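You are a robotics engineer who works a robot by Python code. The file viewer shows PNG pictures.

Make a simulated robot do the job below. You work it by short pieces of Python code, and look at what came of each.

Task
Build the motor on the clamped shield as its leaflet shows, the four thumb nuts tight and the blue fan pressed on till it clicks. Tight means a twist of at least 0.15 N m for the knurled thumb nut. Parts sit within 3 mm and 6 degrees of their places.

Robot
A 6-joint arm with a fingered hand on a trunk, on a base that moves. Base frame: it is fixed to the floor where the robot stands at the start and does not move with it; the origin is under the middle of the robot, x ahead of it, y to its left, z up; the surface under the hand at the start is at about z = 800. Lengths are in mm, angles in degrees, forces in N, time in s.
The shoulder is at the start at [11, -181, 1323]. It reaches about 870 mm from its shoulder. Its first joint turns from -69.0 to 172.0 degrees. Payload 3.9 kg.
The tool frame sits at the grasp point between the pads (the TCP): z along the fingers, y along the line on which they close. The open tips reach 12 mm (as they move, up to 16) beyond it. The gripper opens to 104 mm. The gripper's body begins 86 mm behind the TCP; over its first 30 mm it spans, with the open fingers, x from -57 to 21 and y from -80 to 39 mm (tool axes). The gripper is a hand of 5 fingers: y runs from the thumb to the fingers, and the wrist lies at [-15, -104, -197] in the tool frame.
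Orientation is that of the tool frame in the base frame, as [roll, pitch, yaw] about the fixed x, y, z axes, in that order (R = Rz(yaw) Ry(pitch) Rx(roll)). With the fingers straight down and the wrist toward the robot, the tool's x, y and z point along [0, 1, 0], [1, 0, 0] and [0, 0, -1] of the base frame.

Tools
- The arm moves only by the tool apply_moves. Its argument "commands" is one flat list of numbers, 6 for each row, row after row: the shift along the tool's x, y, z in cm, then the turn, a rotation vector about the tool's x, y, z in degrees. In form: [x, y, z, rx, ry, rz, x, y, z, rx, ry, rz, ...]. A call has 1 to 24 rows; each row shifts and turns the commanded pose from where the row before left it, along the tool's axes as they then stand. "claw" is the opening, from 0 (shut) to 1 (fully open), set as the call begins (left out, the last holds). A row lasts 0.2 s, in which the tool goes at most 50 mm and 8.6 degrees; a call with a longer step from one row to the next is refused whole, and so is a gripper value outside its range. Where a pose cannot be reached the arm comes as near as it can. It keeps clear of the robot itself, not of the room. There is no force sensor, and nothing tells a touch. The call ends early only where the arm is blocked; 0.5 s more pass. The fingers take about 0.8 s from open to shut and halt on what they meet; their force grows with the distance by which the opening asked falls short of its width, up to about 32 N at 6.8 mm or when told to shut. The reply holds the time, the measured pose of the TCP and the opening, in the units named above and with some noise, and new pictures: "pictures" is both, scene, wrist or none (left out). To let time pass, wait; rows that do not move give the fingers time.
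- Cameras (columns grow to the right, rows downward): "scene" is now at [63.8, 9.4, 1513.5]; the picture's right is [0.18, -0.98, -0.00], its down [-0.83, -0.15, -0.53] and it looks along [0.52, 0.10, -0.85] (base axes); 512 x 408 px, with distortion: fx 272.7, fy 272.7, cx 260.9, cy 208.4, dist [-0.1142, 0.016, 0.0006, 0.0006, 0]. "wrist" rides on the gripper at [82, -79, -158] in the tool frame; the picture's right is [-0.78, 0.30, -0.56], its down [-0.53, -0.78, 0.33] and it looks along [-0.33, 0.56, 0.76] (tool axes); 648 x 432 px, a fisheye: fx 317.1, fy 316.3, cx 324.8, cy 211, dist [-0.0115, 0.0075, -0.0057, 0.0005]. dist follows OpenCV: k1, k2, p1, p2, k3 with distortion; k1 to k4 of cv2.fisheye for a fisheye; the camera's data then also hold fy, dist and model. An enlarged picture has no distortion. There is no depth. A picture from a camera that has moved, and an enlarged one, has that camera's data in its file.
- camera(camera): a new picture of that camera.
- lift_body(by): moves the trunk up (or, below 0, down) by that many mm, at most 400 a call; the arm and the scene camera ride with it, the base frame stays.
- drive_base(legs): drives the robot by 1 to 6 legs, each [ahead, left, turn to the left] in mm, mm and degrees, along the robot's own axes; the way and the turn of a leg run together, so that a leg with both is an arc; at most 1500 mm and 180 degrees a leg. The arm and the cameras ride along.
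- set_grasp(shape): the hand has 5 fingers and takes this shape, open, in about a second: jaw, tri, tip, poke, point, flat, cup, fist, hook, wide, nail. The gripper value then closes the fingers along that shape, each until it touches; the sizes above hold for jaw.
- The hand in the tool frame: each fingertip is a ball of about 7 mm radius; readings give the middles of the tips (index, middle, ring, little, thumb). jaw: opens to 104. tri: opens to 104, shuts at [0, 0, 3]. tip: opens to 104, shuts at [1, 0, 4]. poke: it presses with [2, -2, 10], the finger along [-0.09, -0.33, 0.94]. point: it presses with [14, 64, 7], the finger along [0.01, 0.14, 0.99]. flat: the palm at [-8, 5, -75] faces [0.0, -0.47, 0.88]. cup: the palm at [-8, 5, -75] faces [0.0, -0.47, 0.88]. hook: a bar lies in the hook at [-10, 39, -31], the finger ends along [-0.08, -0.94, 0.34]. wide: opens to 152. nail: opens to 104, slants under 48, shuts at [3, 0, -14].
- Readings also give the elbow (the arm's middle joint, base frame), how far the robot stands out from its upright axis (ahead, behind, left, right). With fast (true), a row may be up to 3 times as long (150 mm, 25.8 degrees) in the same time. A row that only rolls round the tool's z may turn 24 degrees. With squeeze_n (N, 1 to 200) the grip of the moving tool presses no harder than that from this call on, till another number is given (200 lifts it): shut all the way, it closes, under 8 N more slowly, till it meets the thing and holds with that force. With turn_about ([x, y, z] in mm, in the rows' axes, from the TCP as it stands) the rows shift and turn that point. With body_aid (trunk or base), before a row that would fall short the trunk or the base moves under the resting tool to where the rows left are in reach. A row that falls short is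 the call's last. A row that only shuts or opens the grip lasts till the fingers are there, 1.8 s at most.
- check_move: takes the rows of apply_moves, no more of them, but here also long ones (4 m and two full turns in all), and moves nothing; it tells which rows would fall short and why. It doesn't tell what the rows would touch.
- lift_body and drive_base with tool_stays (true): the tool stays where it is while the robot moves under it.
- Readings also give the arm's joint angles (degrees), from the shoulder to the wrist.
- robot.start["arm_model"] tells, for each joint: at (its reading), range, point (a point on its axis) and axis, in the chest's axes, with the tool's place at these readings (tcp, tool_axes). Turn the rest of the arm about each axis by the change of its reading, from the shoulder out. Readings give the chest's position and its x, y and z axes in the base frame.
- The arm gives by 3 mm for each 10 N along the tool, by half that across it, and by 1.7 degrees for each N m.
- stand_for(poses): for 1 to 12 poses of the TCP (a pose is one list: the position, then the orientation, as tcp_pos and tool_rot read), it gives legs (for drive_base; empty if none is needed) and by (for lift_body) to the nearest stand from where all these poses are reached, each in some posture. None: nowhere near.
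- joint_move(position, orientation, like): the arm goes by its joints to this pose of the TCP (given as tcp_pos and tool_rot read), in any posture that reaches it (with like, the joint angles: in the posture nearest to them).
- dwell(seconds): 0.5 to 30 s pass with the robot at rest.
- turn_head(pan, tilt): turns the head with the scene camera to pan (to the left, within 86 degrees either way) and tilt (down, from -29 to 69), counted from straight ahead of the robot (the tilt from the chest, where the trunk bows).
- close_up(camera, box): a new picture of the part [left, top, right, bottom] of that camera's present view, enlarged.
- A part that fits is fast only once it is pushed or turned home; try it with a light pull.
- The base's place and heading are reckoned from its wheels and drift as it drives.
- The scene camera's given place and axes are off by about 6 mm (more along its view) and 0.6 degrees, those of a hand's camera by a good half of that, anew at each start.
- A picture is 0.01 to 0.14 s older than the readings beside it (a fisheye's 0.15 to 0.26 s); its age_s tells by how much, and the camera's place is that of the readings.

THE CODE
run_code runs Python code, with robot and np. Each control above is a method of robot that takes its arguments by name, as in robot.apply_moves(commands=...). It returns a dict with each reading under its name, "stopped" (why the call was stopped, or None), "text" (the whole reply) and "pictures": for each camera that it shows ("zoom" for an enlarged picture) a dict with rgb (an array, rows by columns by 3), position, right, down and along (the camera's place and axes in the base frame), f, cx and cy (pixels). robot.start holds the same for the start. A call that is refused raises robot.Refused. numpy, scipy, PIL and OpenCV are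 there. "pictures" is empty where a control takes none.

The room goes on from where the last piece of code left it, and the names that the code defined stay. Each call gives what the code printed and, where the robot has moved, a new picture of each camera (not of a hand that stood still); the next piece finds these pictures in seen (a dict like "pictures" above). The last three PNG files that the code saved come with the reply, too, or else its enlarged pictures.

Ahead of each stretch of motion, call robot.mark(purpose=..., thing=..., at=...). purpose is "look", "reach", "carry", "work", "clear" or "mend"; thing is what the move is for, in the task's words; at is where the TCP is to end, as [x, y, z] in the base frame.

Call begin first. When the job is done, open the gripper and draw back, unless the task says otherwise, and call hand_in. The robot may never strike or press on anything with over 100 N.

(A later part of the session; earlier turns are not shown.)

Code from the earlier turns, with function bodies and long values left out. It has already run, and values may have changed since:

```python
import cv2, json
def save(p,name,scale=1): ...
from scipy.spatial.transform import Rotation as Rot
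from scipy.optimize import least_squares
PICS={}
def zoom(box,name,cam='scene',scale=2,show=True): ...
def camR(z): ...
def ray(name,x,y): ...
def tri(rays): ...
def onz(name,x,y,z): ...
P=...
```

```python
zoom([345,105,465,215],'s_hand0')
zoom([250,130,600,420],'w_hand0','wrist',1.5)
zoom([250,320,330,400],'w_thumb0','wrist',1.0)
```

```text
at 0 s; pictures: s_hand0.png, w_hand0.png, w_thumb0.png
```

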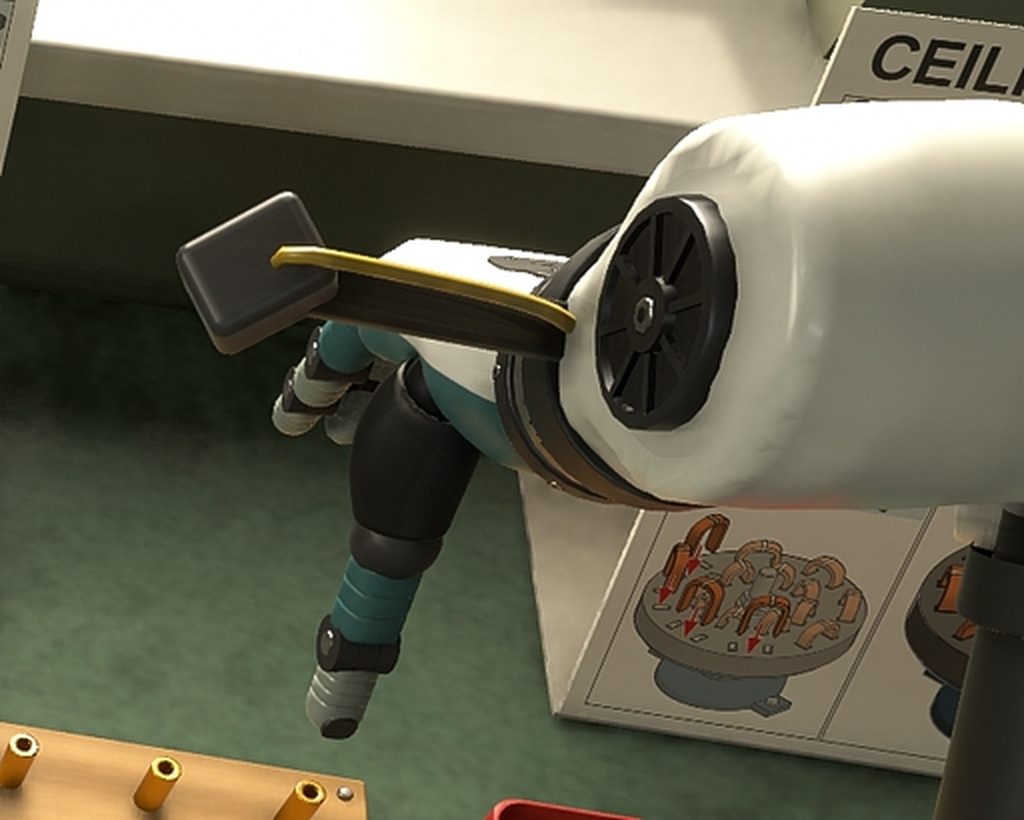

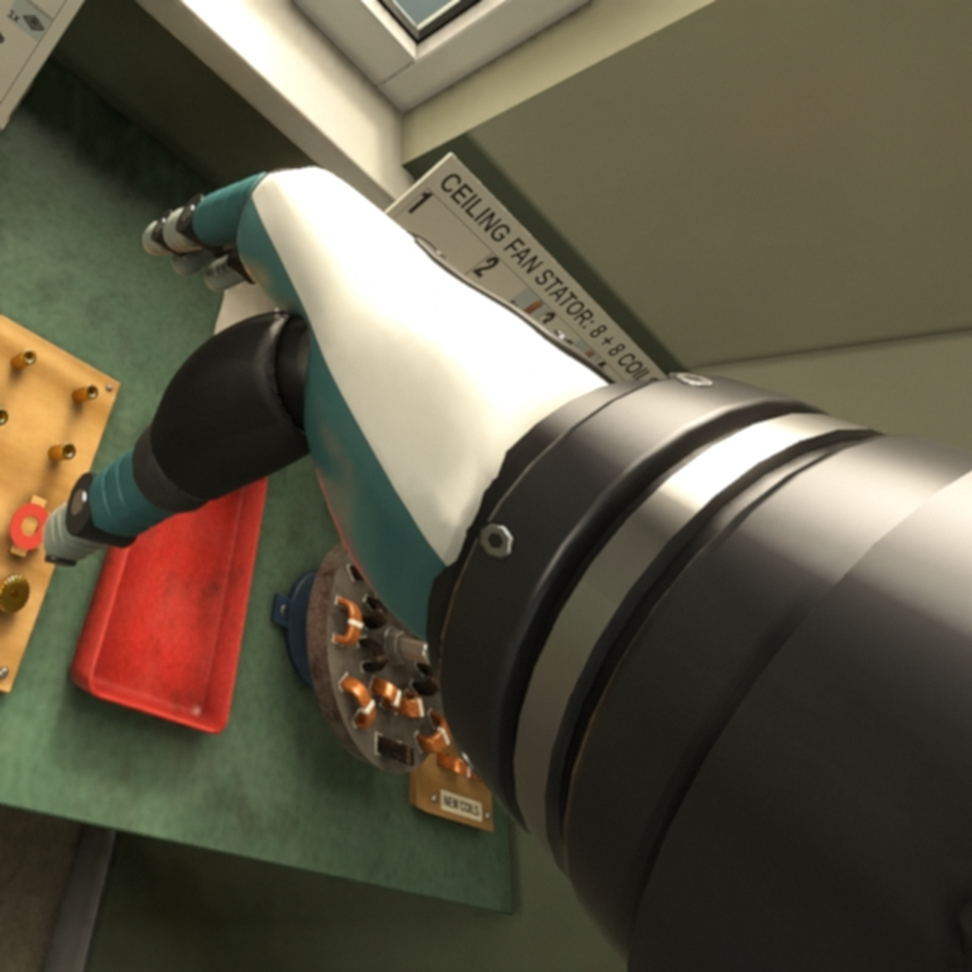

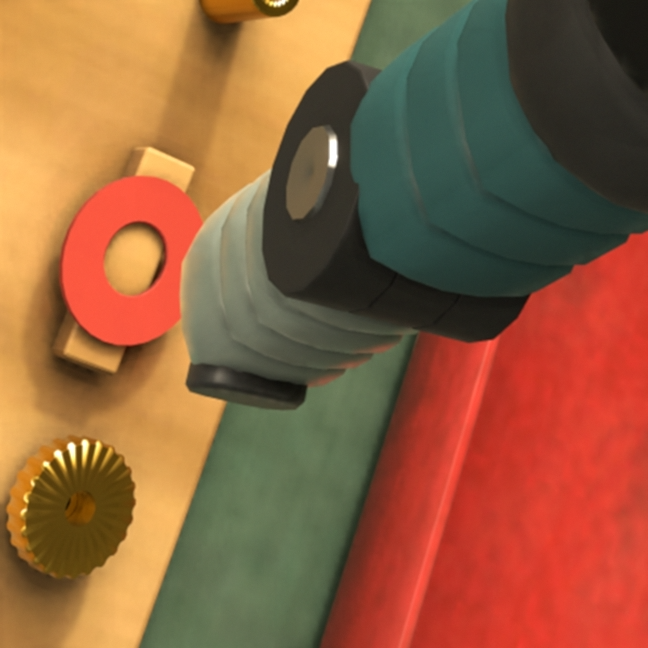

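```python
AM=robot.start['arm_model']
AT=np.array(AM['at']);RNG=np.array(AM['range']);PT=np.array(AM['point']);AX=np.array(AM['axis'])
def orth(R):
    U,S,Vt=np.linalg.svd(R); return U@Vt
CH_p=np.array(robot.start['chest position']);CH_R=orth(np.array(robot.start['chest axes']).T)
def fk(q,chp=None,pts=False):
    R=np.eye(3);t=np.zeros(3);out=[]
    for i in range(7):
        if i==2: continue
        out.append(R@PT[i]+t)
        Ri=Rot.from_rotvec(AX[i]/np.linalg.norm(AX[i])*np.radians(q[i]-AT[i])).as_matrix()
        t=t+R@(PT[i]-Ri@PT[i]);R=R@Ri
    c=CH_p if chp is None else chp
    p=CH_R@(R@np.array(AM['tcp'])+t)+c; Rt=CH_R@R@orth(np.array(AM['tool_axes']).T)
    if pts: return p,Rt,[CH_R@o+c for o in out]
    return p,Rt
IDX=[0,1,3,4,5,6]
def ik(p,R,q0,chp=None):
    def f(x):
        q=np.zeros(7);q[IDX]=x;a,b=fk(q,chp)
        return np.r_[a-p,200*Rot.from_matrix(b@R.T).as_rotvec()]
    s=least_squares(f,np.array(q0)[IDX],method='lm');q=np.zeros(7);q[IDX]=s.x
    return q,np.linalg.norm(s.fun)
def margin(q): return min(min(q[i]-RNG[i,0],RNG[i,1]-q[i]) for i in IDX)
R0=np.array([[0,1,0],[1,0,0],[0,0,-1]],float).T
def Rof(yaw=0,lean=0,pitch=0):
    # yaw about base z from the standard pose, lean about tool y, pitch about tool x
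    return Rot.from_euler('z',yaw,degrees=True).as_matrix()@R0@Rot.from_euler('y',lean,degrees=True).as_matrix()@Rot.from_euler('x',pitch,degrees=True).as_matrix()
print(fk(AT))
QA=AT.copy();QB=AT.copy();QB[4]+=180;QB[5]*=-1;QB[6]+=180
print(fk(QB))
for nm,p in [('seat',[451,70,865]),('nut',[451,70,955]),('washer',[435,-205,820]),('spacer',[530,-80,835]),('shield',[400,340,820])]:
    print(nm)
    for yaw in range(-90,136,22):
        q,e=ik(np.array(p,float),Rof(yaw),QB); print('  ',yaw,q,round(e,1),round(margin(q)))
```

```text
(array([ 476.18, -174.77, 1060.12]), array([[ 0.,  1., -0.],
       [ 1., -0., -0.],
       [-0., -0., -1.]]))
(array([ 491.24, -296.69, 1071.66]), array([[ 0.,  1., -0.],
       [ 1., -0., -0.],
       [-0., -0., -1.]]))
seat
   -90 [ 33.1  -40.96   0.    32.62 -64.54 -98.02 126.29] 0.0 -18
   -68 [ 19.49 -43.81   0.    49.05 -78.8  -84.25 101.27] 0.0 -21
   -46 [  8.84 -46.33   0.    62.5  -83.22 -67.21  76.73] 0.0 -23
   -24 [  2.27 -47.97   0.    73.16 -75.52 -52.82  47.61] 0.0 -25
   -2 [  0.65 -48.02   0.    81.76 -54.81 -48.41  10.87] 0.0 -25
   20 [  3.15 -44.69   0.    88.06 -31.34 -56.75 -22.45] 0.0 -22
   42 [  8.08 -38.57   0.    89.83 -13.3  -70.35 -44.64] 0.0 -16
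   64 [ 14.45 -32.34   0.    86.74   0.47 -83.35 -60.8 ] 0.0 -9
   86 [ 21.82 -27.75   0.    79.18  10.3  -94.14 -75.57] 0.0 -5
   108 [  30.02  -25.38    0.     67.51   15.42 -102.4   -91.16] 0.0 -2
   130 [  39.2   -24.95    0.     51.67   15.73 -107.3  -108.35] 0.0 -2
nut
   -90 [  31.02  -46.43    0.     48.95  -72.   -106.52  113.44] 0.0 -23
   -68 [ 18.71 -50.99   0.    62.12 -84.46 -89.65  89.39] 0.0 -28
   -46 [  7.95 -55.76   0.    74.19 -88.12 -70.89  65.11] 0.0 -33
   -24 [  1.42 -59.41   0.    84.16 -79.91 -56.61  35.51] 0.0 -36
   -2 [  1.2  -59.62   0.    92.24 -59.72 -55.13   0.08] 0.0 -37
   20 [  5.64 -54.5    0.    97.83 -38.41 -66.88 -28.51] 0.0 -31
   42 [ 11.79 -46.31   0.    99.3  -20.83 -82.56 -46.45] 0.0 -23
   64 [ 18.41 -38.31   0.    96.52  -5.61 -96.43 -59.27] 0.0 -15
   86 [  25.28  -32.37    0.     89.88    6.63 -107.37  -71.34] 0.0 -9
   108 [  32.43  -29.1     0.     79.86   14.14 -115.88  -85.11] 0.0 -6
   130 [  39.77  -28.23    0.     67.06   15.86 -122.11 -101.6 ] 0.0 -7
washer
   -90 [ 13.74 -16.81   0.    73.33 -53.2  -90.9   95.27] 0.0 6
   -68 [  6.83 -17.06   0.    82.68 -52.31 -77.9   74.13] 0.0 6
   -46 [  1.62 -15.47   0.    90.97 -43.35 -67.24  50.89] 0.0 8
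   -24 [ -1.36 -11.56   0.    97.87 -26.68 -62.13  25.4 ] 0.0 11
   -2 [ -2.11  -5.07   0.   102.55  -5.75 -63.2    0.97] 0.0 18
   20 [ -0.66   2.76   0.   103.73  15.24 -67.92 -20.38] 0.0 26
   42 [  3.22   9.29   0.   100.82  33.26 -75.08 -40.48] 0.0 32
   64 [  9.4   12.41   0.    94.14  45.16 -85.29 -60.57] 0.0 30
   86 [ 16.99  11.92   0.    84.72  48.96 -97.54 -80.68] 0.0 17
   108 [  24.81    8.95    0.     73.71   44.83 -109.08 -101.48] 0.0 6
   130 [  31.77    4.73    0.     62.19   34.11 -117.19 -123.83] 0.0 -2
spacer
   -90 [ 39.99 -24.23   0.    30.62 -53.2  -89.5  116.66] 0.0 -1
   -68 [ 28.28 -25.4    0.    48.99 -60.18 -79.05  91.56] 0.0 -2
   -46 [ 20.43 -25.52   0.    62.09 -57.53 -66.86  66.24] 0.0 -3
   -24 [ 16.01 -24.29   0.    71.98 -44.86 -58.4   37.59] 0.0 -1
   -2 [ 14.88 -21.17   0.    79.11 -24.73 -57.71   6.99] 0.0 2
   20 [ 16.54 -16.09   0.    82.31  -3.76 -63.78 -19.73] 0.0 7
   42 [ 20.67 -10.63   0.    80.26  13.89 -72.5  -41.63] 0.0 12
   64 [ 27.14  -6.66   0.    72.62  26.46 -81.69 -61.59] 0.0 16
   86 [ 35.95  -5.02   0.    59.07  32.63 -89.98 -81.8 ] 0.0 18
   108 [  48.94   -5.42    0.     35.42   32.29  -93.51 -104.29] 0.0 18
   130 [  59.05   -7.58    0.     15.71   26.3   -92.84 -125.57] 14.6 14
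shield
   -90 [ 41.4  -54.43   0.     0.68 -59.95 -77.23 157.08] 103.4 -31
   -68 [ 38.2  -53.96   0.    -0.35 -73.67 -72.63 142.08] 85.6 -31
   -46 [ 35.75 -52.87   0.    -0.78 -84.77 -66.35 127.45] 63.6 -30
   -24 [ 34.46 -51.44   0.    -0.82 -92.32 -58.28 112.53] 39.6 -28
   -2 [ 34.66 -49.86   0.    -0.79 -94.93 -48.34  95.88] 16.5 -27
   20 [ 29.36 -49.11   0.     9.12 -87.89 -36.95  65.34] 0.0 -26
   42 [ 23.72 -50.24   0.    23.74 -58.11 -31.41  13.27] 0.0 -27
   64 [ 31.19 -48.58   0.    23.68 -25.07 -37.41 -28.38] 0.0 -26
   86 [ 45.97 -45.4    0.    10.     0.4  -41.41 -56.53] 8.4 -22
   108 [-120.26 -135.61    0.      6.31 -161.71  -42.92  -81.85] 32.0 -113
   130 [ 49.21 -44.52   0.    11.68  10.17 -61.78 -98.  ] 54.1 -22
at 0 s; pictures: none, as the robot has not moved
```

```python
for nm,o,zz in [('shield',('s_shield',474,372),825),('stator',('s_stator',526,408),845),('rotor',('s_rotor',728,296),935),('fan',('s_rotor',202,386),825)]:
    print(nm,onz(*o,zz))
def yawrange(p,q0,chp,lean=0,step=10):
    out=[]
    for sgn in (1,-1):
        q=q0.copy()
        for yaw in range(0 if sgn>0 else -step,sgn*181,sgn*step):
            qq,e=ik(np.array(p,float),Rof(yaw,lean),q,chp)
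            if e<0.5:
                q=qq
                if margin(q)>1: out.append(yaw)
    out=sorted(out)
    if not out: return '-'
    segs=[];a=out[0];b=a
    for y in out[1:]:
        if y-b>step: segs.append((a,b));a=y
        b=y
    segs.append((a,b));return segs
TG=[('seat',[451,70,865]),('nutL',[490,110,955]),('nutR',[413,30,955]),('washer',[435,-205,820]),('spacer',[530,-80,835]),('sp8',[530,-270,835]),('shield',[390,350,820]),('stator',[400,220,830]),('rotor',[550,230,900]),('fan',[560,380,820])]
for dy in (0,200,350):
  for dz in (0,-150):
    print('dy',dy,'dz',dz)
    for nm,p in TG:
        c=CH_p+np.array([0,dy,dz]); print('  ',nm,'A',yawrange(p,QA,c,step=15),'B',yawrange(p,QB,c,step=15))
```

```text
shield [396.76 409.02 825.  ]
stator [399.29 239.62 845.  ]
rotor [545.51 246.94 935.  ]
fan [578.21 428.77 825.  ]
dy 0 dz 0
   seat A - B -
   nutL A - B -
   nutR A - B -
   washer A - B [(-135, 105)]
   spacer A - B [(0, 105)]
   sp8 A - B [(-120, 90)]
   shield A - B -
   stator A - B -
   rotor A - B -
   fan A - B -
dy 0 dz -150
   seat A - B -
   nutL A - B -
   nutR A - B -
   washer A [(0, 0)] B [(-90, -90), (-30, 75)]
   spacer A - B [(30, 90)]
   sp8 A - B [(-105, 90)]
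   shield A - B -
   stator A - B -
   rotor A - B -
   fan A - B -
dy 200 dz 0
   seat A - B [(0, 105)]
   nutL A - B [(30, 75)]
   nutR A - B [(0, 75)]
   washer A [(-30, -15)] B [(-165, 105)]
   spacer A - B [(-120, 90)]
   sp8 A [(-30, -30)] B [(-105, 30)]
   shield A - B -
   stator A - B -
   rotor A - B [(60, 105)]
   fan A - B -
dy 200 dz -150
   seat A - B [(15, 60)]
   nutL A - B -
   nutR A [(15, 15)] B -
   washer A [(-45, -15)] B [(-90, 90)]
   spacer A [(-15, -15)] B [(-105, 90)]
   sp8 A [(-45, -30)] B [(-135, 60)]
   shield A - B -
   stator A - B -
   rotor A - B [(75, 90)]
   fan A - B -
dy 350 dz 0
   seat A [(-15, -15)] B [(-120, 105)]
   nutL A - B [(-105, 90)]
   nutR A [(-30, 0)] B [(-90, 90)]
   washer A [(-45, -30)] B [(-120, 30)]
   spacer A [(-30, -30)] B [(-105, 45)]
   sp8 A - B -
   shield A - B [(90, 120)]
   stator A - B [(0, 105)]
   rotor A - B [(-105, -90), (-30, 105)]
   fan A - B [(45, 75)]
dy 350 dz -150
   seat A [(-15, 0)] B [(-75, 75)]
   nutL A [(-15, 0)] B [(-60, 60)]
   nutR A [(-30, 0)] B [(-15, 45)]
   washer A [(-75, -30)] B [(-165, -165), (-135, 0)]
   spacer A [(-30, -30)] B [(-135, 75)]
   sp8 A [(-45, -45)] B [(-90, -15)]
   shield A - B -
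   stator A - B [(30, 60)]
   rotor A - B [(0, 75)]
   fan A - B [(75, 105)]
at 0 s; pictures: none, as the robot has not moved
```

```python
S0=dict(robot.start['pictures']['scene']); 
KS=np.array([[272.7,0,260.9],[0,272.7,208.4],[0,0,1]]);DS=np.array([-0.1142,0.016,0.0006,0.0006,0])
def sray(p,u,v):
    n=cv2.undistortPoints(np.array([[[u,v]]],float),KS,DS)[0,0]; d=camR(p)@np.r_[n,1]; return np.array(p['position'],float),d/np.linalg.norm(d)
def sonz(p,u,v,z):
    o,d=sray(p,u,v); return o+d*(z-o[2])/d[2]
for nm,u,v,z in [('leaf BL',200,170,800),('leaf BR',325,186,800),('leaf TL',200,73,1000),('leaf TR',344,88,1000),('leaf TL',200,73,1030),('leaf TR',344,88,1030),('edge',150,253,800),('edge',400,303,800),('edge',0,215,800),('back',170,120,800),('leg',232,300,0),('legL',60,262,0),('sign',410,198,800)]:
    print(nm,sonz(S0,u,v,z))
print(tri([sray(S0,344,88),ray('w_hand0',75,0)]))
def fkb(q,b):  # b = x,y,heading,dz
    p,R=fk(q); Rz=Rot.from_euler('z',b[2],degrees=True).as_matrix(); return Rz@p+np.array([b[0],b[1],b[3]]),Rz@R
def ikb(p,R,b,q0):
    Rz=Rot.from_euler('z',b[2],degrees=True).as_matrix(); return ik(Rz.T@(np.array(p,float)-np.array([b[0],b[1],b[3]])),Rz.T@R,q0)
QN=np.array([10,0,0,90,20,-75,-40.])
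def yr(p,b,lean=0,ys=range(-90,136,15)):
    s=''
    q=QN
    for y in ys:
        q,e=ikb(p,Rof(y,lean),b,QN); s+=('#' if margin(q)>3 else '+') if e<.5 and margin(q)>0 else '.'
    return s
TG=[('seat',[451,70,865]),('nutFL',[490,110,955]),('nutNL',[413,110,955]),('nutNR',[413,30,955]),('w1',[435,-200,820]),('w2',[430,-260,820]),('sp1',[530,-80,835]),('sp4',[530,-260,835]),('n4',[385,-260,820]),('shield',[397,409,820]),('stator',[400,240,830]),('rotor',[545,247,900]),('fan',[578,429,820])]
for b in [(0,250,0,0),(0,300,0,0),(0,300,0,-60),(0,200,20,0),(0,150,30,0),(0,200,30,-40),(0,100,45,0)]:
    print(b,' yaw -90..135')
    for nm,p in TG: print('  %7s'%nm,yr(p,b))
```

```text
leaf BL [615.3  325.05 800.  ]
leaf BR [623.24 -98.12 800.  ]
leaf TL [ 873.65  370.92 1000.  ]
leaf TR [ 873.55 -110.21 1000.  ]
leaf TL [ 826.34  349.8  1030.  ]
leaf TR [ 826.25 -103.22 1030.  ]
edge [295.95 377.3  800.  ]
edge [ 278.67 -319.77  800.  ]
edge [314.29 968.98 800.  ]
back [845.32 525.99 800.  ]
leg [381.3  233.91   0.  ]
legL [ 379.13 1346.71    0.  ]
sign [ 627.7  -379.33  800.  ]
(array([ 506.33,  -75.25, 1186.29]), [42.49, 42.49])
(0, 250, 0, 0)  yaw -90..135
     seat ++++#########+..
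    nutFL ......######+...
    nutNL .......#####....
    nutNR +++#########+...
       w1 ############....
       w2 ###########.....
      sp1 ############....
      sp4 ########........
       n4 ############....
   shield ................
   stator ...........+##+.
    rotor .........+####..
      fan ................
(0, 300, 0, 0)  yaw -90..135
     seat #############+..
    nutFL #++#########+...
    nutNL .....#######+...
    nutNR #############...
       w1 ###########.....
       w2 #########.......
      sp1 ###########.....
      sp4 .######.........
       n4 ##########......
   shield ................
   stator .........#####..
    rotor .......+#######.
      fan ................
(0, 300, 0, -60)  yaw -90..135
     seat #############...
    nutFL ++++#######+....
    nutNL .....+######....
    nutNR +############...
       w1 ############....
       w2 #..####.##......
      sp1 ############....
      sp4 ########........
       n4 #....##.........
   shield ................
   stator ..........##+...
    rotor ........+#####+#
      fan ................
(0, 200, 20, 0)  yaw -90..135
     seat ###############.
    nutFL .#############..
    nutNL .+...+########+.
    nutNR .+#######...###+
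       w1 ####...##..##..#
       w2 ####.#...#######
      sp1 ################
      sp4 ###########.....
       n4 ####......##...#
   shield ...............+
   stator .........######.
    rotor #+++++##########
      fan ........+##.....
(0, 150, 30, 0)  yaw -90..135
     seat .###############
    nutFL ..#############.
    nutNL .++.++#########+
    nutNR ..######......##
       w1 ##..........##..
       w2 ...........+##..
      sp1 #########...####
      sp4 #####+...####...
       n4 .#...........###
   shield .............+##
   stator .........#######
    rotor ################
      fan ......#####.....
(0, 200, 30, -40)  yaw -90..135
     seat .+##############
    nutFL ...#######.####+
    nutNL ..+###+.......##
    nutNR ....+...........
       w1 ..............##
       w2 ............##.#
      sp1 ###.+#....######
      sp4 ##........##....
       n4 ..............##
   shield ............+###
   stator ........#######.
    rotor .##############.
      fan ....++#######...
(0, 100, 45, 0)  yaw -90..135
     seat ..########.##.##
    nutFL ...+######....##
    nutNL ...#####+#....##
    nutNR ...+#+..........
       w1 ..+............#
       w2 ...............#
      sp1 +######.......##
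      sp4 ............####
       n4 ................
   shield ..........+#####
   stator .#++..++########
    rotor .+##############
      fan ......######....
at 0 s; pictures: none, as the robot has not moved
```

```python
AXn=AX/np.linalg.norm(AX,axis=1)[:,None]; TA=orth(np.array(AM['tool_axes']).T); TCPm=np.array(AM['tcp'])
def rodr(a,th):
    K=np.array([[0,-a[2],a[1]],[a[2],0,-a[0]],[-a[1],a[0],0]]); return np.eye(3)+np.sin(th)*K+(1-np.cos(th))*K@K
def fkj(q):
    R=np.eye(3);t=np.zeros(3);ps=[];axs=[]
    for i in IDX:
        ps.append(R@PT[i]+t);axs.append(R@AXn[i])
        Ri=rodr(AXn[i],np.radians(q[i]-AT[i])); t=t+R@(PT[i]-Ri@PT[i]);R=R@Ri
    p=R@TCPm+t; ps=np.array(ps);axs=np.array(axs)
    J=np.r_[np.cross(axs,p-ps).T,200*axs.T]
    return p,R@TA,J,ps
def ikc(p,R,q0):
    q=np.array(q0,float)
    for it in range(60):
        a,b,J,_=fkj(q); e=np.r_[p-a,200*cv2.Rodrigues(R@b.T)[0].ravel()]; n=np.linalg.norm(e)
        if n<0.02: break
        if n>80: e=e*80/n
        q[IDX]+=np.degrees(np.linalg.solve(J.T@J+np.eye(6)*(4+n),J.T@e))
    return q,n,np.linalg.svd(J)[1][-1]
def ikb(p,R,b,q0):
    Rz=Rot.from_euler('z',b[2],degrees=True).as_matrix()
    return ikc(CH_R.T@(Rz.T@(np.array(p,float)-np.array([b[0],b[1],b[3]]))-CH_p),CH_R.T@Rz.T@R,q0)
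def yr(p,b,lean=0,ys=list(range(-90,151,15))):
    res={}
    q0,e,s=ikb(p,Rof(45,lean),b,QN)
    for seq in ([y for y in ys if y>=45],[y for y in ys if y<45][::-1]):
        q=q0 if e<.5 else QN
        for y in seq:
            qq,ee,s=ikb(p,Rof(y,lean),b,q)
            if ee<.5: q=qq
            res[y]=('#' if margin(qq)>3 and s>25 else '+') if ee<.5 and margin(qq)>0 else '.'
    return ''.join(res[y] for y in ys)
Bs=[(0,300,0,0),(0,350,0,-60),(0,250,10,0),(0,200,20,0),(0,250,20,0),(0,150,30,0),(-30,250,20,-60)]
print(' '*8,*['%-18s'%str(b).replace(' ','') for b in Bs])
for nm,p in TG: print('%7s '%nm,*[yr(p,b)+' ' for b in Bs])
```

```text
code12:2: RuntimeWarning: invalid value encountered in divide
  AXn=AX/np.linalg.norm(AX,axis=1)[:,None]; TA=orth(np.array(AM['tool_axes']).T); TCPm=np.array(AM['tcp'])
         (0,300,0,0)        (0,350,0,-60)      (0,250,10,0)       (0,200,20,0)       (0,250,20,0)       (0,150,30,0)       (-30,250,20,-60)  
   seat  #############+...  #############....  ##############...  ###############..  ###############..  .###############.  .##############.. 
  nutFL  #++#########+....  ############.....  #############....  .#############...  .#############+..  ..#############..  ..############... 
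  nutNL  .....#######+....  +###########+....  +....########+...  .+...+########+..  .##############..  .++.++#########+.  ..######++++..... 
  nutNR  #############....  .############....  .#############...  .+######+...###+.  ..####+......###.  ..#####+......###  ....#+.......##.. 
     w1  ##########+......  ##########.......  #############....  .........+######+  ........+#####+++  #####.......#####  ###.......+###+.. 
     w2  #########........  ########+........  ###########......  ........+####++++  ........###+.....  ##+........######  .........+#+..... 
    sp1  ###########......  ###########......  #############....  ###############+.  ##############...  ################.  ##############... 
    sp4  .#####+..........  .#####...........  #########........  ##########+......  #########........  ........+###+....  #########+....... 
     n4  ##########.......  #########+.......  ######++####+....  ###+.............  ##+..............  #+...........####  ...........##+++. 
 shield  .................  .................  .................  ...............++  ............++###  .............+###  ............+##+. 
 stator  .........#####...  ........####+....  .........#####+..  .........######..  .......+#######..  .........#######.  .......+######... 
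  rotor  .......+######+..  ......+######+.+.  ......+########+.  #+++++##########+  ###############..  ################+  +#############+.. 
    fan  .................  ...........+.....  ..........+......  ........+##......  ......++####.....  ......+####......  ......++####.....
at 0 s; pictures: none, as the robot has not moved
```

```python
def table(p,b,lean=0,ys=range(-45,121,15)):
    q=QN
    for y in ys:
        qq,e,s=ikb(p,Rof(y,lean),b,q)
        if e<.5:q=qq
        print('  ',y,np.round(qq[IDX]),round(e,1),round(s),round(margin(qq)))
for b,p in [((0,250,20,0),[413,30,955]),((0,250,10,0),[413,30,955]),((0,250,10,0),[435,-200,820]),((0,250,5,0),[435,-200,820]),((0,300,0,0),[451,70,865])]:
    print(b,p);table(p,b)
```

```text
(0, 250, 20, 0) [413, 30, 955]
   -45 [  -9.   10.  129.  -25. -104.   58.] 0.0 61 11
   -30 [-15.  18. 134. -14. -97.  54.] 0.0 49 10
   -15 [-23.  32. 137.  -1. -87.  54.] 0.0 34 7
   0 [-41.  66. 138.   8. -65.  76.] 0.2 0 6
   15 [-38.  59. 141.  29. -57.  43.] 95.8 17 3
   30 [-26.  48. 142.  56. -62.   3.] 99.9 12 2
   45 [ -22.   86.  115.  215.   22. -139.] 154.9 18 -51
   60 [-33.  92. 129. 122. -26. -47.] 147.5 4 15
   75 [ -46.  120.  108.  179.  -20. -102.] 35.4 1 -15
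   90 [-32.  99. 117. 124. -35. -69.] 12.4 0 27
   105 [ -48.  125.  105.  174.  -36. -119.] 0.0 26 -10
   120 [ -54.  134.   99.  181.  -45. -135.] 0.0 50 -17
(0, 250, 10, 0) [413, 30, 955]
   -45 [  0.  -7. 122. -36. -95.  42.] 0.0 78 16
   -30 [ -3.  -2. 126. -24. -93.  32.] 0.0 70 18
   -15 [ -6.   6. 130. -10. -91.  25.] 0.0 60 14
   0 [ -9.  18. 133.   6. -87.  20.] 0.0 51 11
   15 [-13.  31. 134.  23. -79.  17.] 0.0 44 10
   30 [-15.  44. 132.  38. -69.   9.] 0.0 41 12
   45 [-15.  52. 130.  54. -64.  -5.] 0.0 40 14
   60 [-10.  54. 125.  68. -66. -23.] 0.0 43 19
   75 [ -4.  52. 120.  78. -76. -41.] 0.0 51 24
   90 [  4.  46. 115.  82. -90. -55.] 0.0 59 25
   105 [  10.   40.  110.   83. -104.  -68.] 0.0 68 11
   120 [  16.   34.  105.   80. -118.  -80.] 0.0 75 -3
(0, 250, 10, 0) [435, -200, 820]
   -45 [-14.  38.  94.   3. -62.  70.] 0.0 88 50
   -30 [-19.  44.  95.  10. -51.  59.] 0.0 79 47
   -15 [-22.  49.  95.  21. -40.  44.] 0.0 65 44
   0 [-23.  54.  94.  38. -33.  23.] 0.0 52 43
   15 [-22.  58.  91.  62. -31.  -7.] 0.0 44 44
   30 [-17.  60.  85.  84. -39. -38.] 0.0 48 49
   45 [ -9.  58.  77.  93. -52. -62.] 0.0 55 57
   60 [  1.  54.  68.  93. -68. -79.] 0.0 51 47
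   75 [ 12.  50.  58.  87. -82. -95.] 0.0 43 33
   90 [  24.   45.   45.   76.  -95. -112.] 0.0 30 20
   105 [  44.   40.   19.   55.  -99. -137.] 1.2 3 16
   120 [  41.   37.   27.   49. -108. -146.] 24.8 18 7
(0, 250, 5, 0) [435, -200, 820]
   -45 [ -6.  31.  91.  -1. -63.  59.] 0.0 97 52
   -30 [ -9.  36.  93.   9. -54.  46.] 0.0 90 51
   -15 [-11.  41.  93.  22. -47.  30.] 0.0 78 51
   0 [-12.  45.  92.  39. -43.   9.] 0.0 66 52
   15 [-10.  49.  89.  59. -43. -16.] 0.0 59 55
   30 [ -5.  50.  83.  75. -50. -41.] 0.0 61 61
   45 [  3.  49.  74.  82. -62. -62.] 0.0 61 53
   60 [ 12.  46.  64.  82. -75. -80.] 0.0 53 40
   75 [ 23.  43.  52.  76. -88. -97.] 0.0 40 27
   90 [  36.   38.   35.   64.  -97. -117.] 0.0 18 18
   105 [  61.   33.   -5.   39.  -93. -147.] 18.4 7 -7
   120 [  44.   32.   27.   43. -110. -147.] 46.1 27 5
(0, 300, 0, 0) [451, 70, 865]
   -45 [  5. -12.  97. -38. -75.  44.] 0.0 95 11
   -30 [  3.  -9. 101. -27. -71.  29.] 0.0 93 14
   -15 [  2.  -5. 105. -14. -71.  14.] 0.0 93 18
   0 [  2.   1. 107.   0. -72.   0.] 0.0 93 24
   15 [  2.   6. 108.  15. -74. -13.] 0.0 90 29
   30 [  4.  12. 106.  28. -77. -26.] 0.0 89 35
   45 [  7.  15. 103.  40. -81. -39.] 0.0 90 34
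   60 [ 12.  17.  98.  48. -88. -53.] 0.0 95 27
   75 [ 17.  17.  92.  53. -96. -67.] 0.0 99 19
   90 [  22.   16.   85.   54. -104.  -81.] 0.0 93 11
   105 [  27.   13.   77.   50. -113.  -95.] 0.0 83 2
   120 [  32.   10.   69.   44. -119. -111.] 0.0 74 -4
at 0 s; pictures: none, as the robot has not moved
```

```python
for yaw in (0,30,60):
  for p in ([450,-190,1040],[430,-200,980]):
    qb,e,s=ikb(p,Rof(yaw),(0,0,0,0),QN); print(yaw,p,qb,e,margin(qb))
    dev=[]
    for t in np.linspace(0,1,9):
        a,R=fk(QA+(qb-QA)*t); dev.append(np.round(a))
    print(np.array(dev).T)
```

```text
0 [450, -190, 1040] [  18.27  -11.44    0.    123.96  -11.17 -104.41   -6.57] 0.008221482567984141 10.5877469728552
[[ 476.  506.  484.  444.  429.  451.  486.  494.  450.]
 [-175.  -60.  -12.  -72. -205. -328. -365. -304. -190.]
 [1060. 1157. 1305. 1435. 1478. 1410. 1269. 1127. 1040.]]
0 [430, -200, 980] [  7.7   -8.45   0.   124.31  -7.38 -94.5   -4.77] 3.477702839975428e-05 14.546437922406719
[[ 476.  498.  477.  447.  440.  463.  489.  484.  430.]
 [-175.  -61.  -11.  -63. -190. -312. -359. -308. -200.]
 [1060. 1143. 1275. 1398. 1441. 1375. 1231. 1079.  980.]]
30 [450, -190, 1040] [  18.97    5.21    0.    125.14   23.88 -108.69  -15.29] 0.00019760883978037964 6.31438700205824
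[[ 476.  497.  463.  424.  429.  480.  531.  526.  450.]
 [-175.  -60.  -20.  -95. -239. -355. -370. -292. -190.]
 [1060. 1163. 1317. 1449. 1485. 1406. 1258. 1118. 1040.]]
30 [430, -200, 980] [  8.69   8.26   0.   124.91  25.24 -98.05 -17.19] 0.006184774388030101 16.949149736708833
[[ 476.  490.  460.  429.  439.  486.  527.  513.  430.]
 [-175.  -62.  -19.  -84. -220. -339. -368. -302. -200.]
 [1060. 1148. 1286. 1411. 1450. 1374. 1221. 1069.  980.]]
60 [450, -190, 1040] [  23.31   16.01    0.    118.39   51.9  -110.71  -30.87] 0.003953656388905853 4.288769620621835
[[ 476.  493.  457.  428.  455.  527.  580.  554.  450.]
 [-175.  -61.  -29. -117. -268. -374. -368. -277. -190.]
 [1060. 1167. 1326. 1459. 1488. 1396. 1239. 1104. 1040.]]
60 [430, -200, 980] [  13.97   18.24    0.    118.14   51.07 -102.27  -36.09] 8.276578579928606e-06 12.729443575904853
[[ 476.  488.  456.  433.  462.  528.  571.  539.  430.]
 [-175.  -64.  -28. -106. -251. -364. -373. -293. -200.]
 [1060. 1153. 1298. 1425. 1455. 1364. 1201. 1052.  980.]]
at 0 s; pictures: none, as the robot has not moved
```

```python
LOG=[]
def Rrpy(r): return Rot.from_euler('xyz',r,degrees=True).as_matrix()
def rpy(R): return [float(v) for v in Rot.from_matrix(R).as_euler('xyz',degrees=True)]
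ST={'last':robot.start,'p':np.array(robot.start['tcp_pos']),'R':Rrpy(robot.start['tool_rot']),'n':0}
def ylp(R):
    # yaw, lean, pitch of an orientation
    M=R@R0.T; e=Rot.from_matrix(M).as_euler('ZXY',degrees=True); return np.round(e,2)
def note(r,short=False):
    ST['last']=r; ST['n']+=1; LOG.append({k:v for k,v in r.items() if k!='pictures'})
    p=np.array(r['tcp_pos']);R=Rrpy(r['tool_rot'])
    print('t',r['time'],'tcp',p,'ylp',ylp(R),'d_cmd',p-ST['p'],np.degrees(Rot.from_matrix(R@ST['R'].T).as_rotvec()),'w',r['gripper_width'],'stop',r['stopped'])
    if not short: print('   q',r['joint angles'],'tips',r['fingertips'],'base',r['robot x, y, heading'],'chest',r['chest position'])
    ex=[l for l in r['text'].split('\n') if l.split(':')[0] not in ('time','tcp_pos','tool_rot','gripper_width','shape','fingertips','joint angles','elbow','trunk travel left (down, up)','robot x, y, heading','stands out','chest position','chest axes','head pan, tilt')]
    if ex: print('   EXTRA',ex)
    return r
def sync():
    r=ST['last']; ST['p']=np.array(r['tcp_pos']); ST['R']=Rrpy(r['tool_rot'])
p=[430,-200,980]; R=Rof(60)
qb,e,s=ikb(p,R,(0,0,0,0),QN)
robot.mark(purpose='reach',thing='red washer',at=p)
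try:
    r=robot.joint_move(position=p,orientation=rpy(R),like=[float(v) for v in qb])
    ST['p']=np.array(p,float);ST['R']=R; note(r)
except robot.Refused as ex: print('refused',ex)
```

```text
t 7.5 tcp [ 429.8 -200.6  980.1] ylp [60.2  0.1 -0.2] d_cmd [-0.2 -0.6  0.1] [ 0.22 -0.01  0.2 ] w 103.6 stop None
   q [14.1, 17.6, 0.0, 118.3, 50.6, -102.8, -36.2] tips [[6.4, 57.6, 3.8], [-10.7, 58.5, 3.4], [-27.8, 58.8, 0.4], [-43.1, 57.3, -18.5], [0.0, -59.5, 2.3]] base [0.0, -0.5, -0.3] chest [-27.8, -2.7, 1322.4]
at 8 s; pictures: scene, wrist
```

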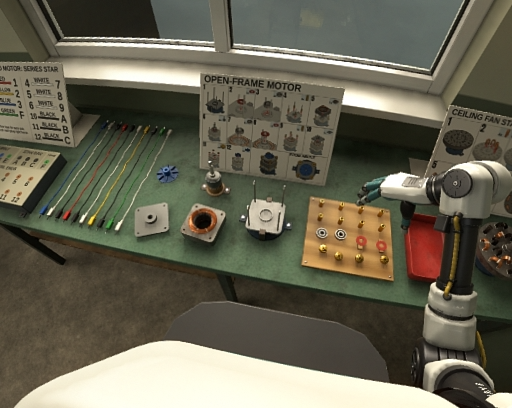

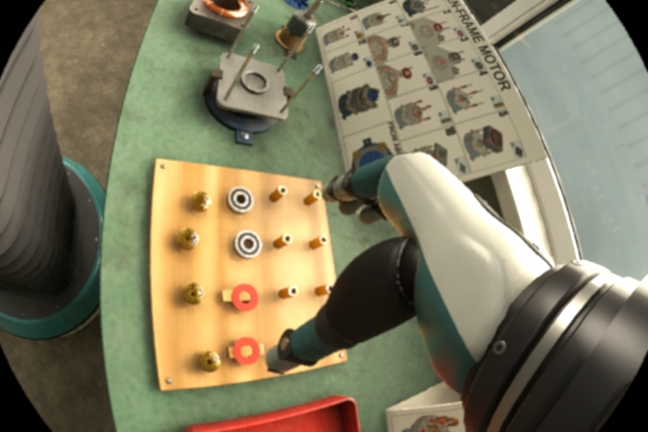

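```python
for k,z in PICS.items(): z.setdefault('pose',0); z.setdefault('stand',0)
ST['stand']=0
def zoom(box,name,cam='scene',scale=2,show=True):
    r=robot.close_up(camera=cam,box=[float(b) for b in box]); z=dict(r['pictures']['zoom']); z['cam']=cam; z['scale']=scale
    z['pose']=ST['n']; z['stand']=ST['stand']; z['tcp']=np.array(ST['last']['tcp_pos']); z['Rt']=Rrpy(ST['last']['tool_rot']); z['tips']=np.array(ST['last']['fingertips'])
    PICS[name]=z
    if show: save(z,name+'.png',scale)
    return z
zoom([145,150,345,280],'w1_ba','wrist',1.6)
zoom([145,260,345,395],'w1_bb','wrist',1.6)
zoom([195,25,335,150],'w1_base','wrist',1.6)
for k in ('w1_ba','w1_bb','w1_base'): print(PICS[k]['f'],PICS[k]['rgb'].shape,PICS[k]['position'])
print(seen['scene']['position'],seen['scene']['along'],seen['scene']['right'])
```

```text
904.2 (648, 648, 3) [ 320.4 -228.1 1139. ]
793.9 (648, 648, 3) [ 320.4 -228.1 1139. ]
1205.7 (648, 648, 3) [ 320.4 -228.1 1139. ]
[  63.3    9.3 1514. ] [ 0.52  0.1  -0.85] [ 0.18 -0.98 -0.  ]
at 8 s; pictures: w1_ba.png, w1_bb.png, w1_base.png
```

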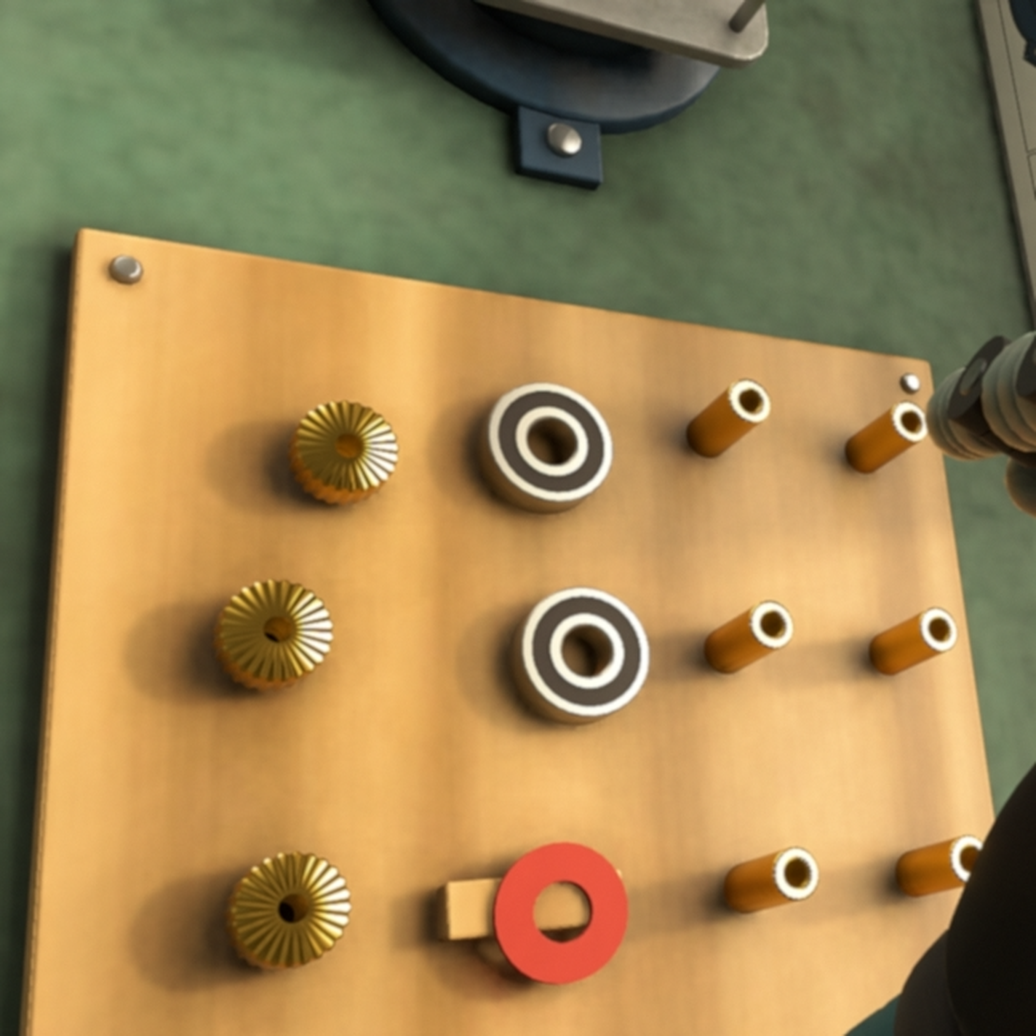

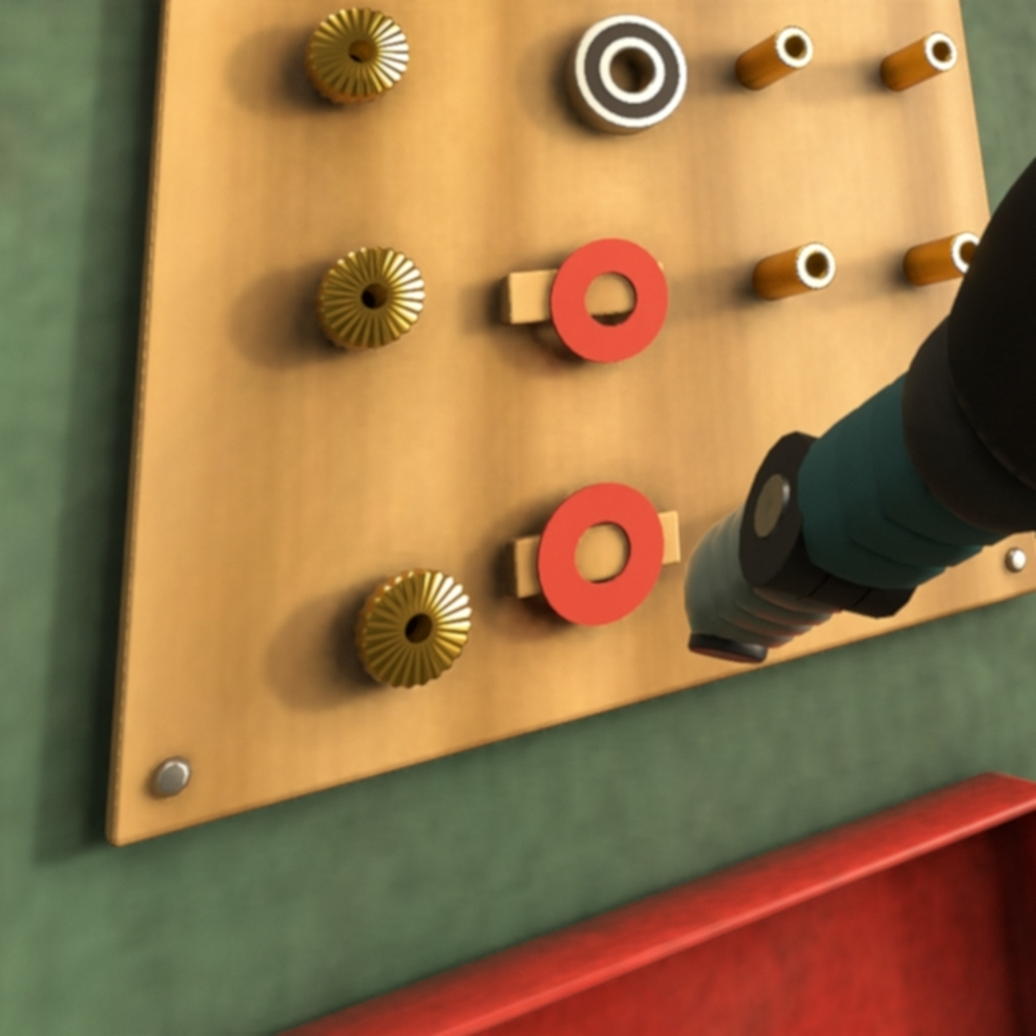

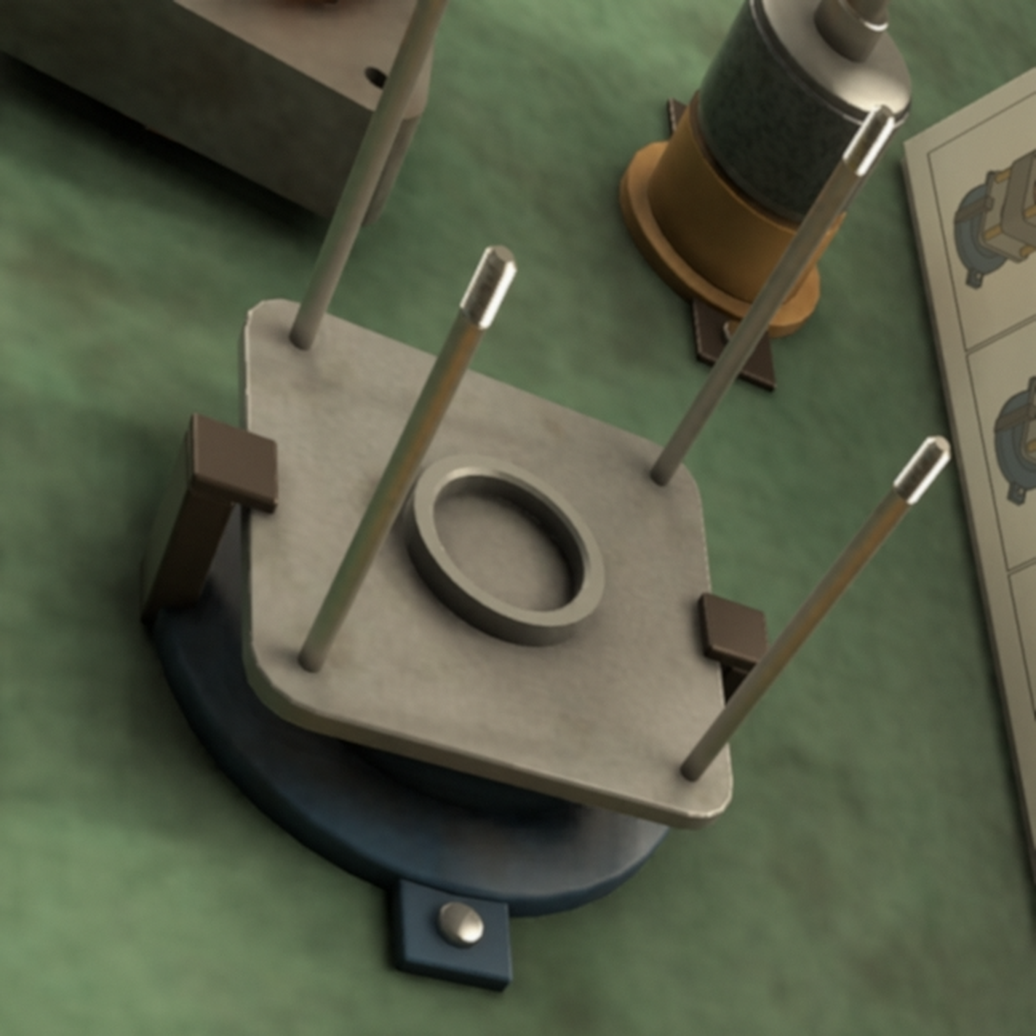

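```python
OBS=[]   # (pic, u, v, point, sigma_px)
def addobs(pic,pt,x,y,sig=0.7):
    s=PICS[pic]['scale']; OBS.append((pic,(x+.5)/s-.5,(y+.5)/s-.5,pt,sig))
for k,v in P.items():
    for o in v: addobs(o[0],k,o[1],o[2],1.5 if k.startswith('rod') else 0.7)
for k,x,y in [('bscrew2',126,268),('bscrew1',910,382),('screwR',564,138),('n1',348,445),('n2',277,629),('n3',293,908),('brg1',551,441),('brg2',586,651),('w1',562,912),('sp5',749,399),('sp6',771,623),('sp7',795,872),('sp1',909,422),('sp2',938,628)]: addobs('w1_ba',k,x,y)
for k,x,y in [('n4',419,628),('w2',602,553),('w1',610,299),('bscrew3',172,776),('bscrew4',1016,559)]: addobs('w1_bb',k,x,y)
for k,x,y in [('rodNR_top',499,254),('rodFR_top',937,443),('rodFL_top',883,113),('rodNL_b',302,340),('rodNR_b',311,662),('rodFR_b',691,773),('rodFL_b',661,477),('seat',508,541)]: addobs('w1_base',k,x,y,1.5)
addobs('s_base','rodNL_top',276,373,1.5)
def keys_of(pt):
    xy=pt; z=pt
    if pt.startswith('rod'): xy=pt[:5]; z='rod'+pt[5:]
    elif pt[:2]=='sp' and pt[2:].isdigit(): z='sp'
    elif pt in('n1','n2','n3','n4'): z='nut'
    elif pt in('brg1','brg2'): z='brg'
    elif pt in('w1','w2'): z='wash'
    elif pt.startswith('bscrew'): z='bscrew'
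    elif pt[:3] in('sth','shh'): z=pt[:3]
    return 'xy:'+xy,'z:'+z
PAR={}
def rv(v): return cv2.Rodrigues(np.radians(np.asarray(v,float)))[0]
Z6=np.zeros(6)
def campose(z,par=None,perpose=True):
    par=PAR if par is None else par
    R=z.get('_R'); 
    if R is None: R=z['_R']=camR(z)
    o=np.array(z['position'],float); m=par.get('m:'+z['cam'],Z6)
    o=o+R@m[:3]; R=R@rv(m[3:])
    d=par.get('p:%s:%d'%(z['cam'],z['pose'])) if perpose else None
    if d is not None:
        c=z['tcp'] if (z['cam']=='wrist' and 'tcp' in z) else o
        Rd=rv(d[3:]); o=c+Rd@(o-c)+d[:3]; R=Rd@R
    s=par.get('s:%d'%z['stand'])
    if s is not None:
        Rs=rv([0,0,s[2]]); o=Rs@(o-C0)+C0+np.array([s[0],s[1],0]); R=Rs@R
    return o,R
C0=np.array([450,70,0.])
def PW(pt,par=None):
    par=PAR if par is None else par
    a,b=keys_of(pt); return np.r_[par[a],par[b]]
def proj(z,p,par=None):
    o,R=campose(z,par); c=(np.asarray(p,float)-o)@R
    return np.stack([z['cx']+z['f']*c[...,0]/c[...,2],z['cy']+z['f']*c[...,1]/c[...,2]],-1)
def rayuv(z,u,v):
    o,R=campose(z); d=R@np.array([(u-z['cx'])/z['f'],(v-z['cy'])/z['f'],1]); return o,d/np.linalg.norm(d)
def ray(name,x,y):
    z=PICS[name]; s=z['scale']; return rayuv(z,(x+.5)/s-.5,(y+.5)/s-.5)
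SIG={'m:wrist':[3,3,4,.4,.4,.4],'m:scene':[5,5,8,.6,.6,.6],'p:wrist':[.35,.35,.35,.12,.12,.12],'p:scene':[.3,.3,.3,.05,.05,.05],'s':[10,10,1.5]}
def BA(verbose=True,fixed=()):
    from scipy.sparse import lil_matrix
    pts=sorted({o[3] for o in OBS})
    for pt in pts:
        a,b=keys_of(pt)
        if a not in PAR or b not in PAR:
            rs=[rayuv(PICS[o[0]],o[1],o[2]) for o in OBS if o[3]==pt]
            if b in PAR: o,d=rs[0]; p=o+d*(PAR[b][0]-o[2])/d[2]
            elif len(rs)>1: p=tri(rs)[0]
            else: o,d=rs[0]; p=o+d*(830-o[2])/d[2]
            PAR.setdefault(a,p[:2].copy());PAR.setdefault(b,p[2:].copy())
    used=set()
    deps=[]
    for o in OBS:
        z=PICS[o[0]]; ks=['m:'+z['cam'],'p:%s:%d'%(z['cam'],z['pose'])]+(['s:%d'%z['stand']] if z['stand'] else [])
        for k in ks: PAR.setdefault(k,np.zeros(3 if k[0]=='s' else 6))
        ks+=list(keys_of(o[3])); used|=set(ks); deps.append(ks)
    ks=[k for k in sorted(used) if k not in fixed]; off={};n=0
    for k in ks: off[k]=n;n+=len(PAR[k])
    pri=[k for k in ks if k[:2] in('m:','p:','s:')]
    sg={k:np.array(SIG['s' if k[0]=='s' else ':'.join(k.split(':')[:2])]) for k in pri}
    def unpack(x):
        par=dict(PAR); par.update({k:x[off[k]:off[k]+len(PAR[k])] for k in ks}); return par
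    def res(x):
        par=unpack(x); cache={}; out=[]
        for pic,u,v,pt,sig in OBS:
            z=PICS[pic]; key=(z['cam'],z['pose'])
            if key not in cache: cache[key]=campose(z,par)
            o,R=cache[key]; c=(PW(pt,par)-o)@R
            out+=[(z['cx']+z['f']*c[0]/c[2]-u)/sig,(z['cy']+z['f']*c[1]/c[2]-v)/sig]
        for k in pri: out+=list(par[k]/sg[k])
        return np.array(out)
    x0=np.concatenate([PAR[k] for k in ks]); m=len(res(x0)); S=lil_matrix((m,n),dtype=int)
    for i,d in enumerate(deps):
        for k in d:
            if k in off: S[2*i:2*i+2,off[k]:off[k]+len(PAR[k])]=1
    i=2*len(OBS)
    for k in pri:
        for j in range(len(PAR[k])): S[i,off[k]+j]=1;i+=1
    from scipy.optimize._numdiff import approx_derivative,group_columns
    g=group_columns(S); x=x0
    for it in range(6):
        r=res(x); J=approx_derivative(res,x,method='2-point',abs_step=1e-4,f0=r,sparsity=(S,g)).toarray()
        w=np.ones(m); e=np.hypot(r[0:2*len(OBS):2],r[1:2*len(OBS):2]); w[:2*len(OBS)]=np.repeat(1/np.sqrt(np.maximum(1,e/2.5)),2)
        H=(J*w[:,None]).T@(J*w[:,None])+1e-6*np.eye(n); dx=-np.linalg.solve(H,J.T@(w*w*r)); x=x+dx
        if np.abs(dx).max()<2e-3: break
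    PAR.update({k:v.copy() for k,v in unpack(x).items()}); r=res(x); cov=np.sqrt(np.diag(np.linalg.inv(H)))
    global SD; SD={k:cov[off[k]:off[k]+len(PAR[k])] for k in ks}
    e=np.hypot(r[0:2*len(OBS):2],r[1:2*len(OBS):2])
    print('BA rms',np.sqrt((e**2).mean()/2).round(2),'worst',[(OBS[i][0],OBS[i][3],round(e[i],1)) for i in np.argsort(-e)[:4]])
    for k in ks:
        if k[:2] in('m:','s:') or verbose: print('  ',k,PAR[k],'+-',SD[k])
BA()
```

```text
BA rms 0.43 worst [('w_board', 'sp7', np.float64(1.1)), ('w1_ba', 'sp1', np.float64(1.1)), ('s_base', 'rodNL_b', np.float64(1.1)), ('w_board', 'sp5', np.float64(1.1))]
   m:scene [-2.05  1.63 14.1   0.41 -0.07 -0.79] +- [3.1  2.71 4.3  0.16 0.21 0.27]
   m:wrist [ 4.37  0.29  0.84 -0.08  0.06  0.19] +- [2.   1.44 2.54 0.2  0.16 0.25]
   p:scene:0 [ 0.    0.01 -0.02 -0.   -0.    0.  ] +- [0.3  0.3  0.3  0.05 0.05 0.05]
   p:wrist:0 [-0.03 -0.05  0.22 -0.05 -0.02  0.02] +- [0.35 0.35 0.33 0.1  0.1  0.09]
   p:wrist:1 [ 0.02  0.04 -0.19  0.01  0.02 -0.04] +- [0.35 0.35 0.33 0.1  0.11 0.09]
   xy:brg1 [445.1  -90.29] +- [1.18 1.16]
   xy:brg2 [ 450.87 -143.03] +- [1.03 0.93]
   xy:bscrew1 [561.18 -55.74] +- [1.52 1.47]
   xy:bscrew2 [353.52 -55.34] +- [1.52 1.43]
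   xy:bscrew3 [ 353.04 -283.22] +- [1.22 1.21]
   xy:bscrew4 [ 560.7  -283.49] +- [1.42 1.16]
   xy:n1 [397.26 -97.6 ] +- [1.24 1.15]
   xy:n2 [ 383.18 -140.13] +- [1.17 1.  ]
   xy:n3 [ 386.62 -196.66] +- [1.06 0.9 ]
   xy:n4 [ 395.97 -265.61] +- [1.03 1.01]
   xy:rodFL [497.26 112.12] +- [1.99 2.38]
   xy:rodFR [496.89  32.99] +- [1.63 1.88]
   xy:rodNL [418.32 112.19] +- [2.03 2.4 ]
   xy:rodNR [417.88  33.26] +- [1.64 1.87]
   xy:screwR [457.34   5.66] +- [1.55 1.71]
   xy:seat [457.08  72.8 ] +- [1.82 2.14]
   xy:sp1 [541.49 -80.77] +- [1.32 1.3 ]
   xy:sp2 [ 541.38 -139.82] +- [1.17 1.04]
   xy:sp3 [ 540.97 -199.49] +- [1.12 0.96]
   xy:sp5 [492.17 -80.32] +- [1.2  1.23]
   xy:sp6 [ 491.94 -139.87] +- [1.03 0.96]
   xy:sp7 [ 491.81 -199.16] +- [0.95 0.83]
   xy:sp8 [ 491.8  -258.55] +- [0.99 0.96]
   xy:w1 [ 442.14 -201.84] +- [0.95 0.81]
   xy:w2 [ 437.2  -258.77] +- [0.96 0.93]
   z:brg [822.75] +- [4.15]
   z:bscrew [814.5] +- [4.19]
   z:nut [826.03] +- [4.11]
   z:rod_b [843.6] +- [4.12]
   z:rod_top [940.38] +- [3.68]
   z:screwR [811.98] +- [4.27]
   z:seat [849.86] +- [4.11]
   z:sp [838.93] +- [4.08]
   z:wash [822.24] +- [4.2]
at 8 s; pictures: none, as the robot has not moved
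```

```python
robot.mark(purpose='reach',thing='red washer',at=[430,-200,980])
note(robot.set_grasp(shape='tip'))
zoom([345,150,465,246],'s_hand1')
zoom([250,130,480,400],'w_hand1','wrist',1.5)
```

```text
t 8.4 tcp [ 430.  -200.8  980.4] ylp [60.2  0.1 -0.2] d_cmd [ 0.  -0.8  0.4] [ 0.22 -0.01  0.2 ] w 103.6 stop None
   q [14.1, 17.6, 0.0, 118.3, 50.6, -102.8, -36.2] tips [[1.6, 57.7, 3.1], [-8.8, -3.8, -46.5], [-25.3, -7.0, -51.8], [-37.2, -8.8, -56.9], [0.0, -59.5, 2.3]] base [0.0, -0.5, -0.3] chest [-27.8, -2.8, 1322.4]
at 8 s; pictures: scene, wrist, s_hand1.png, w_hand1.png
```

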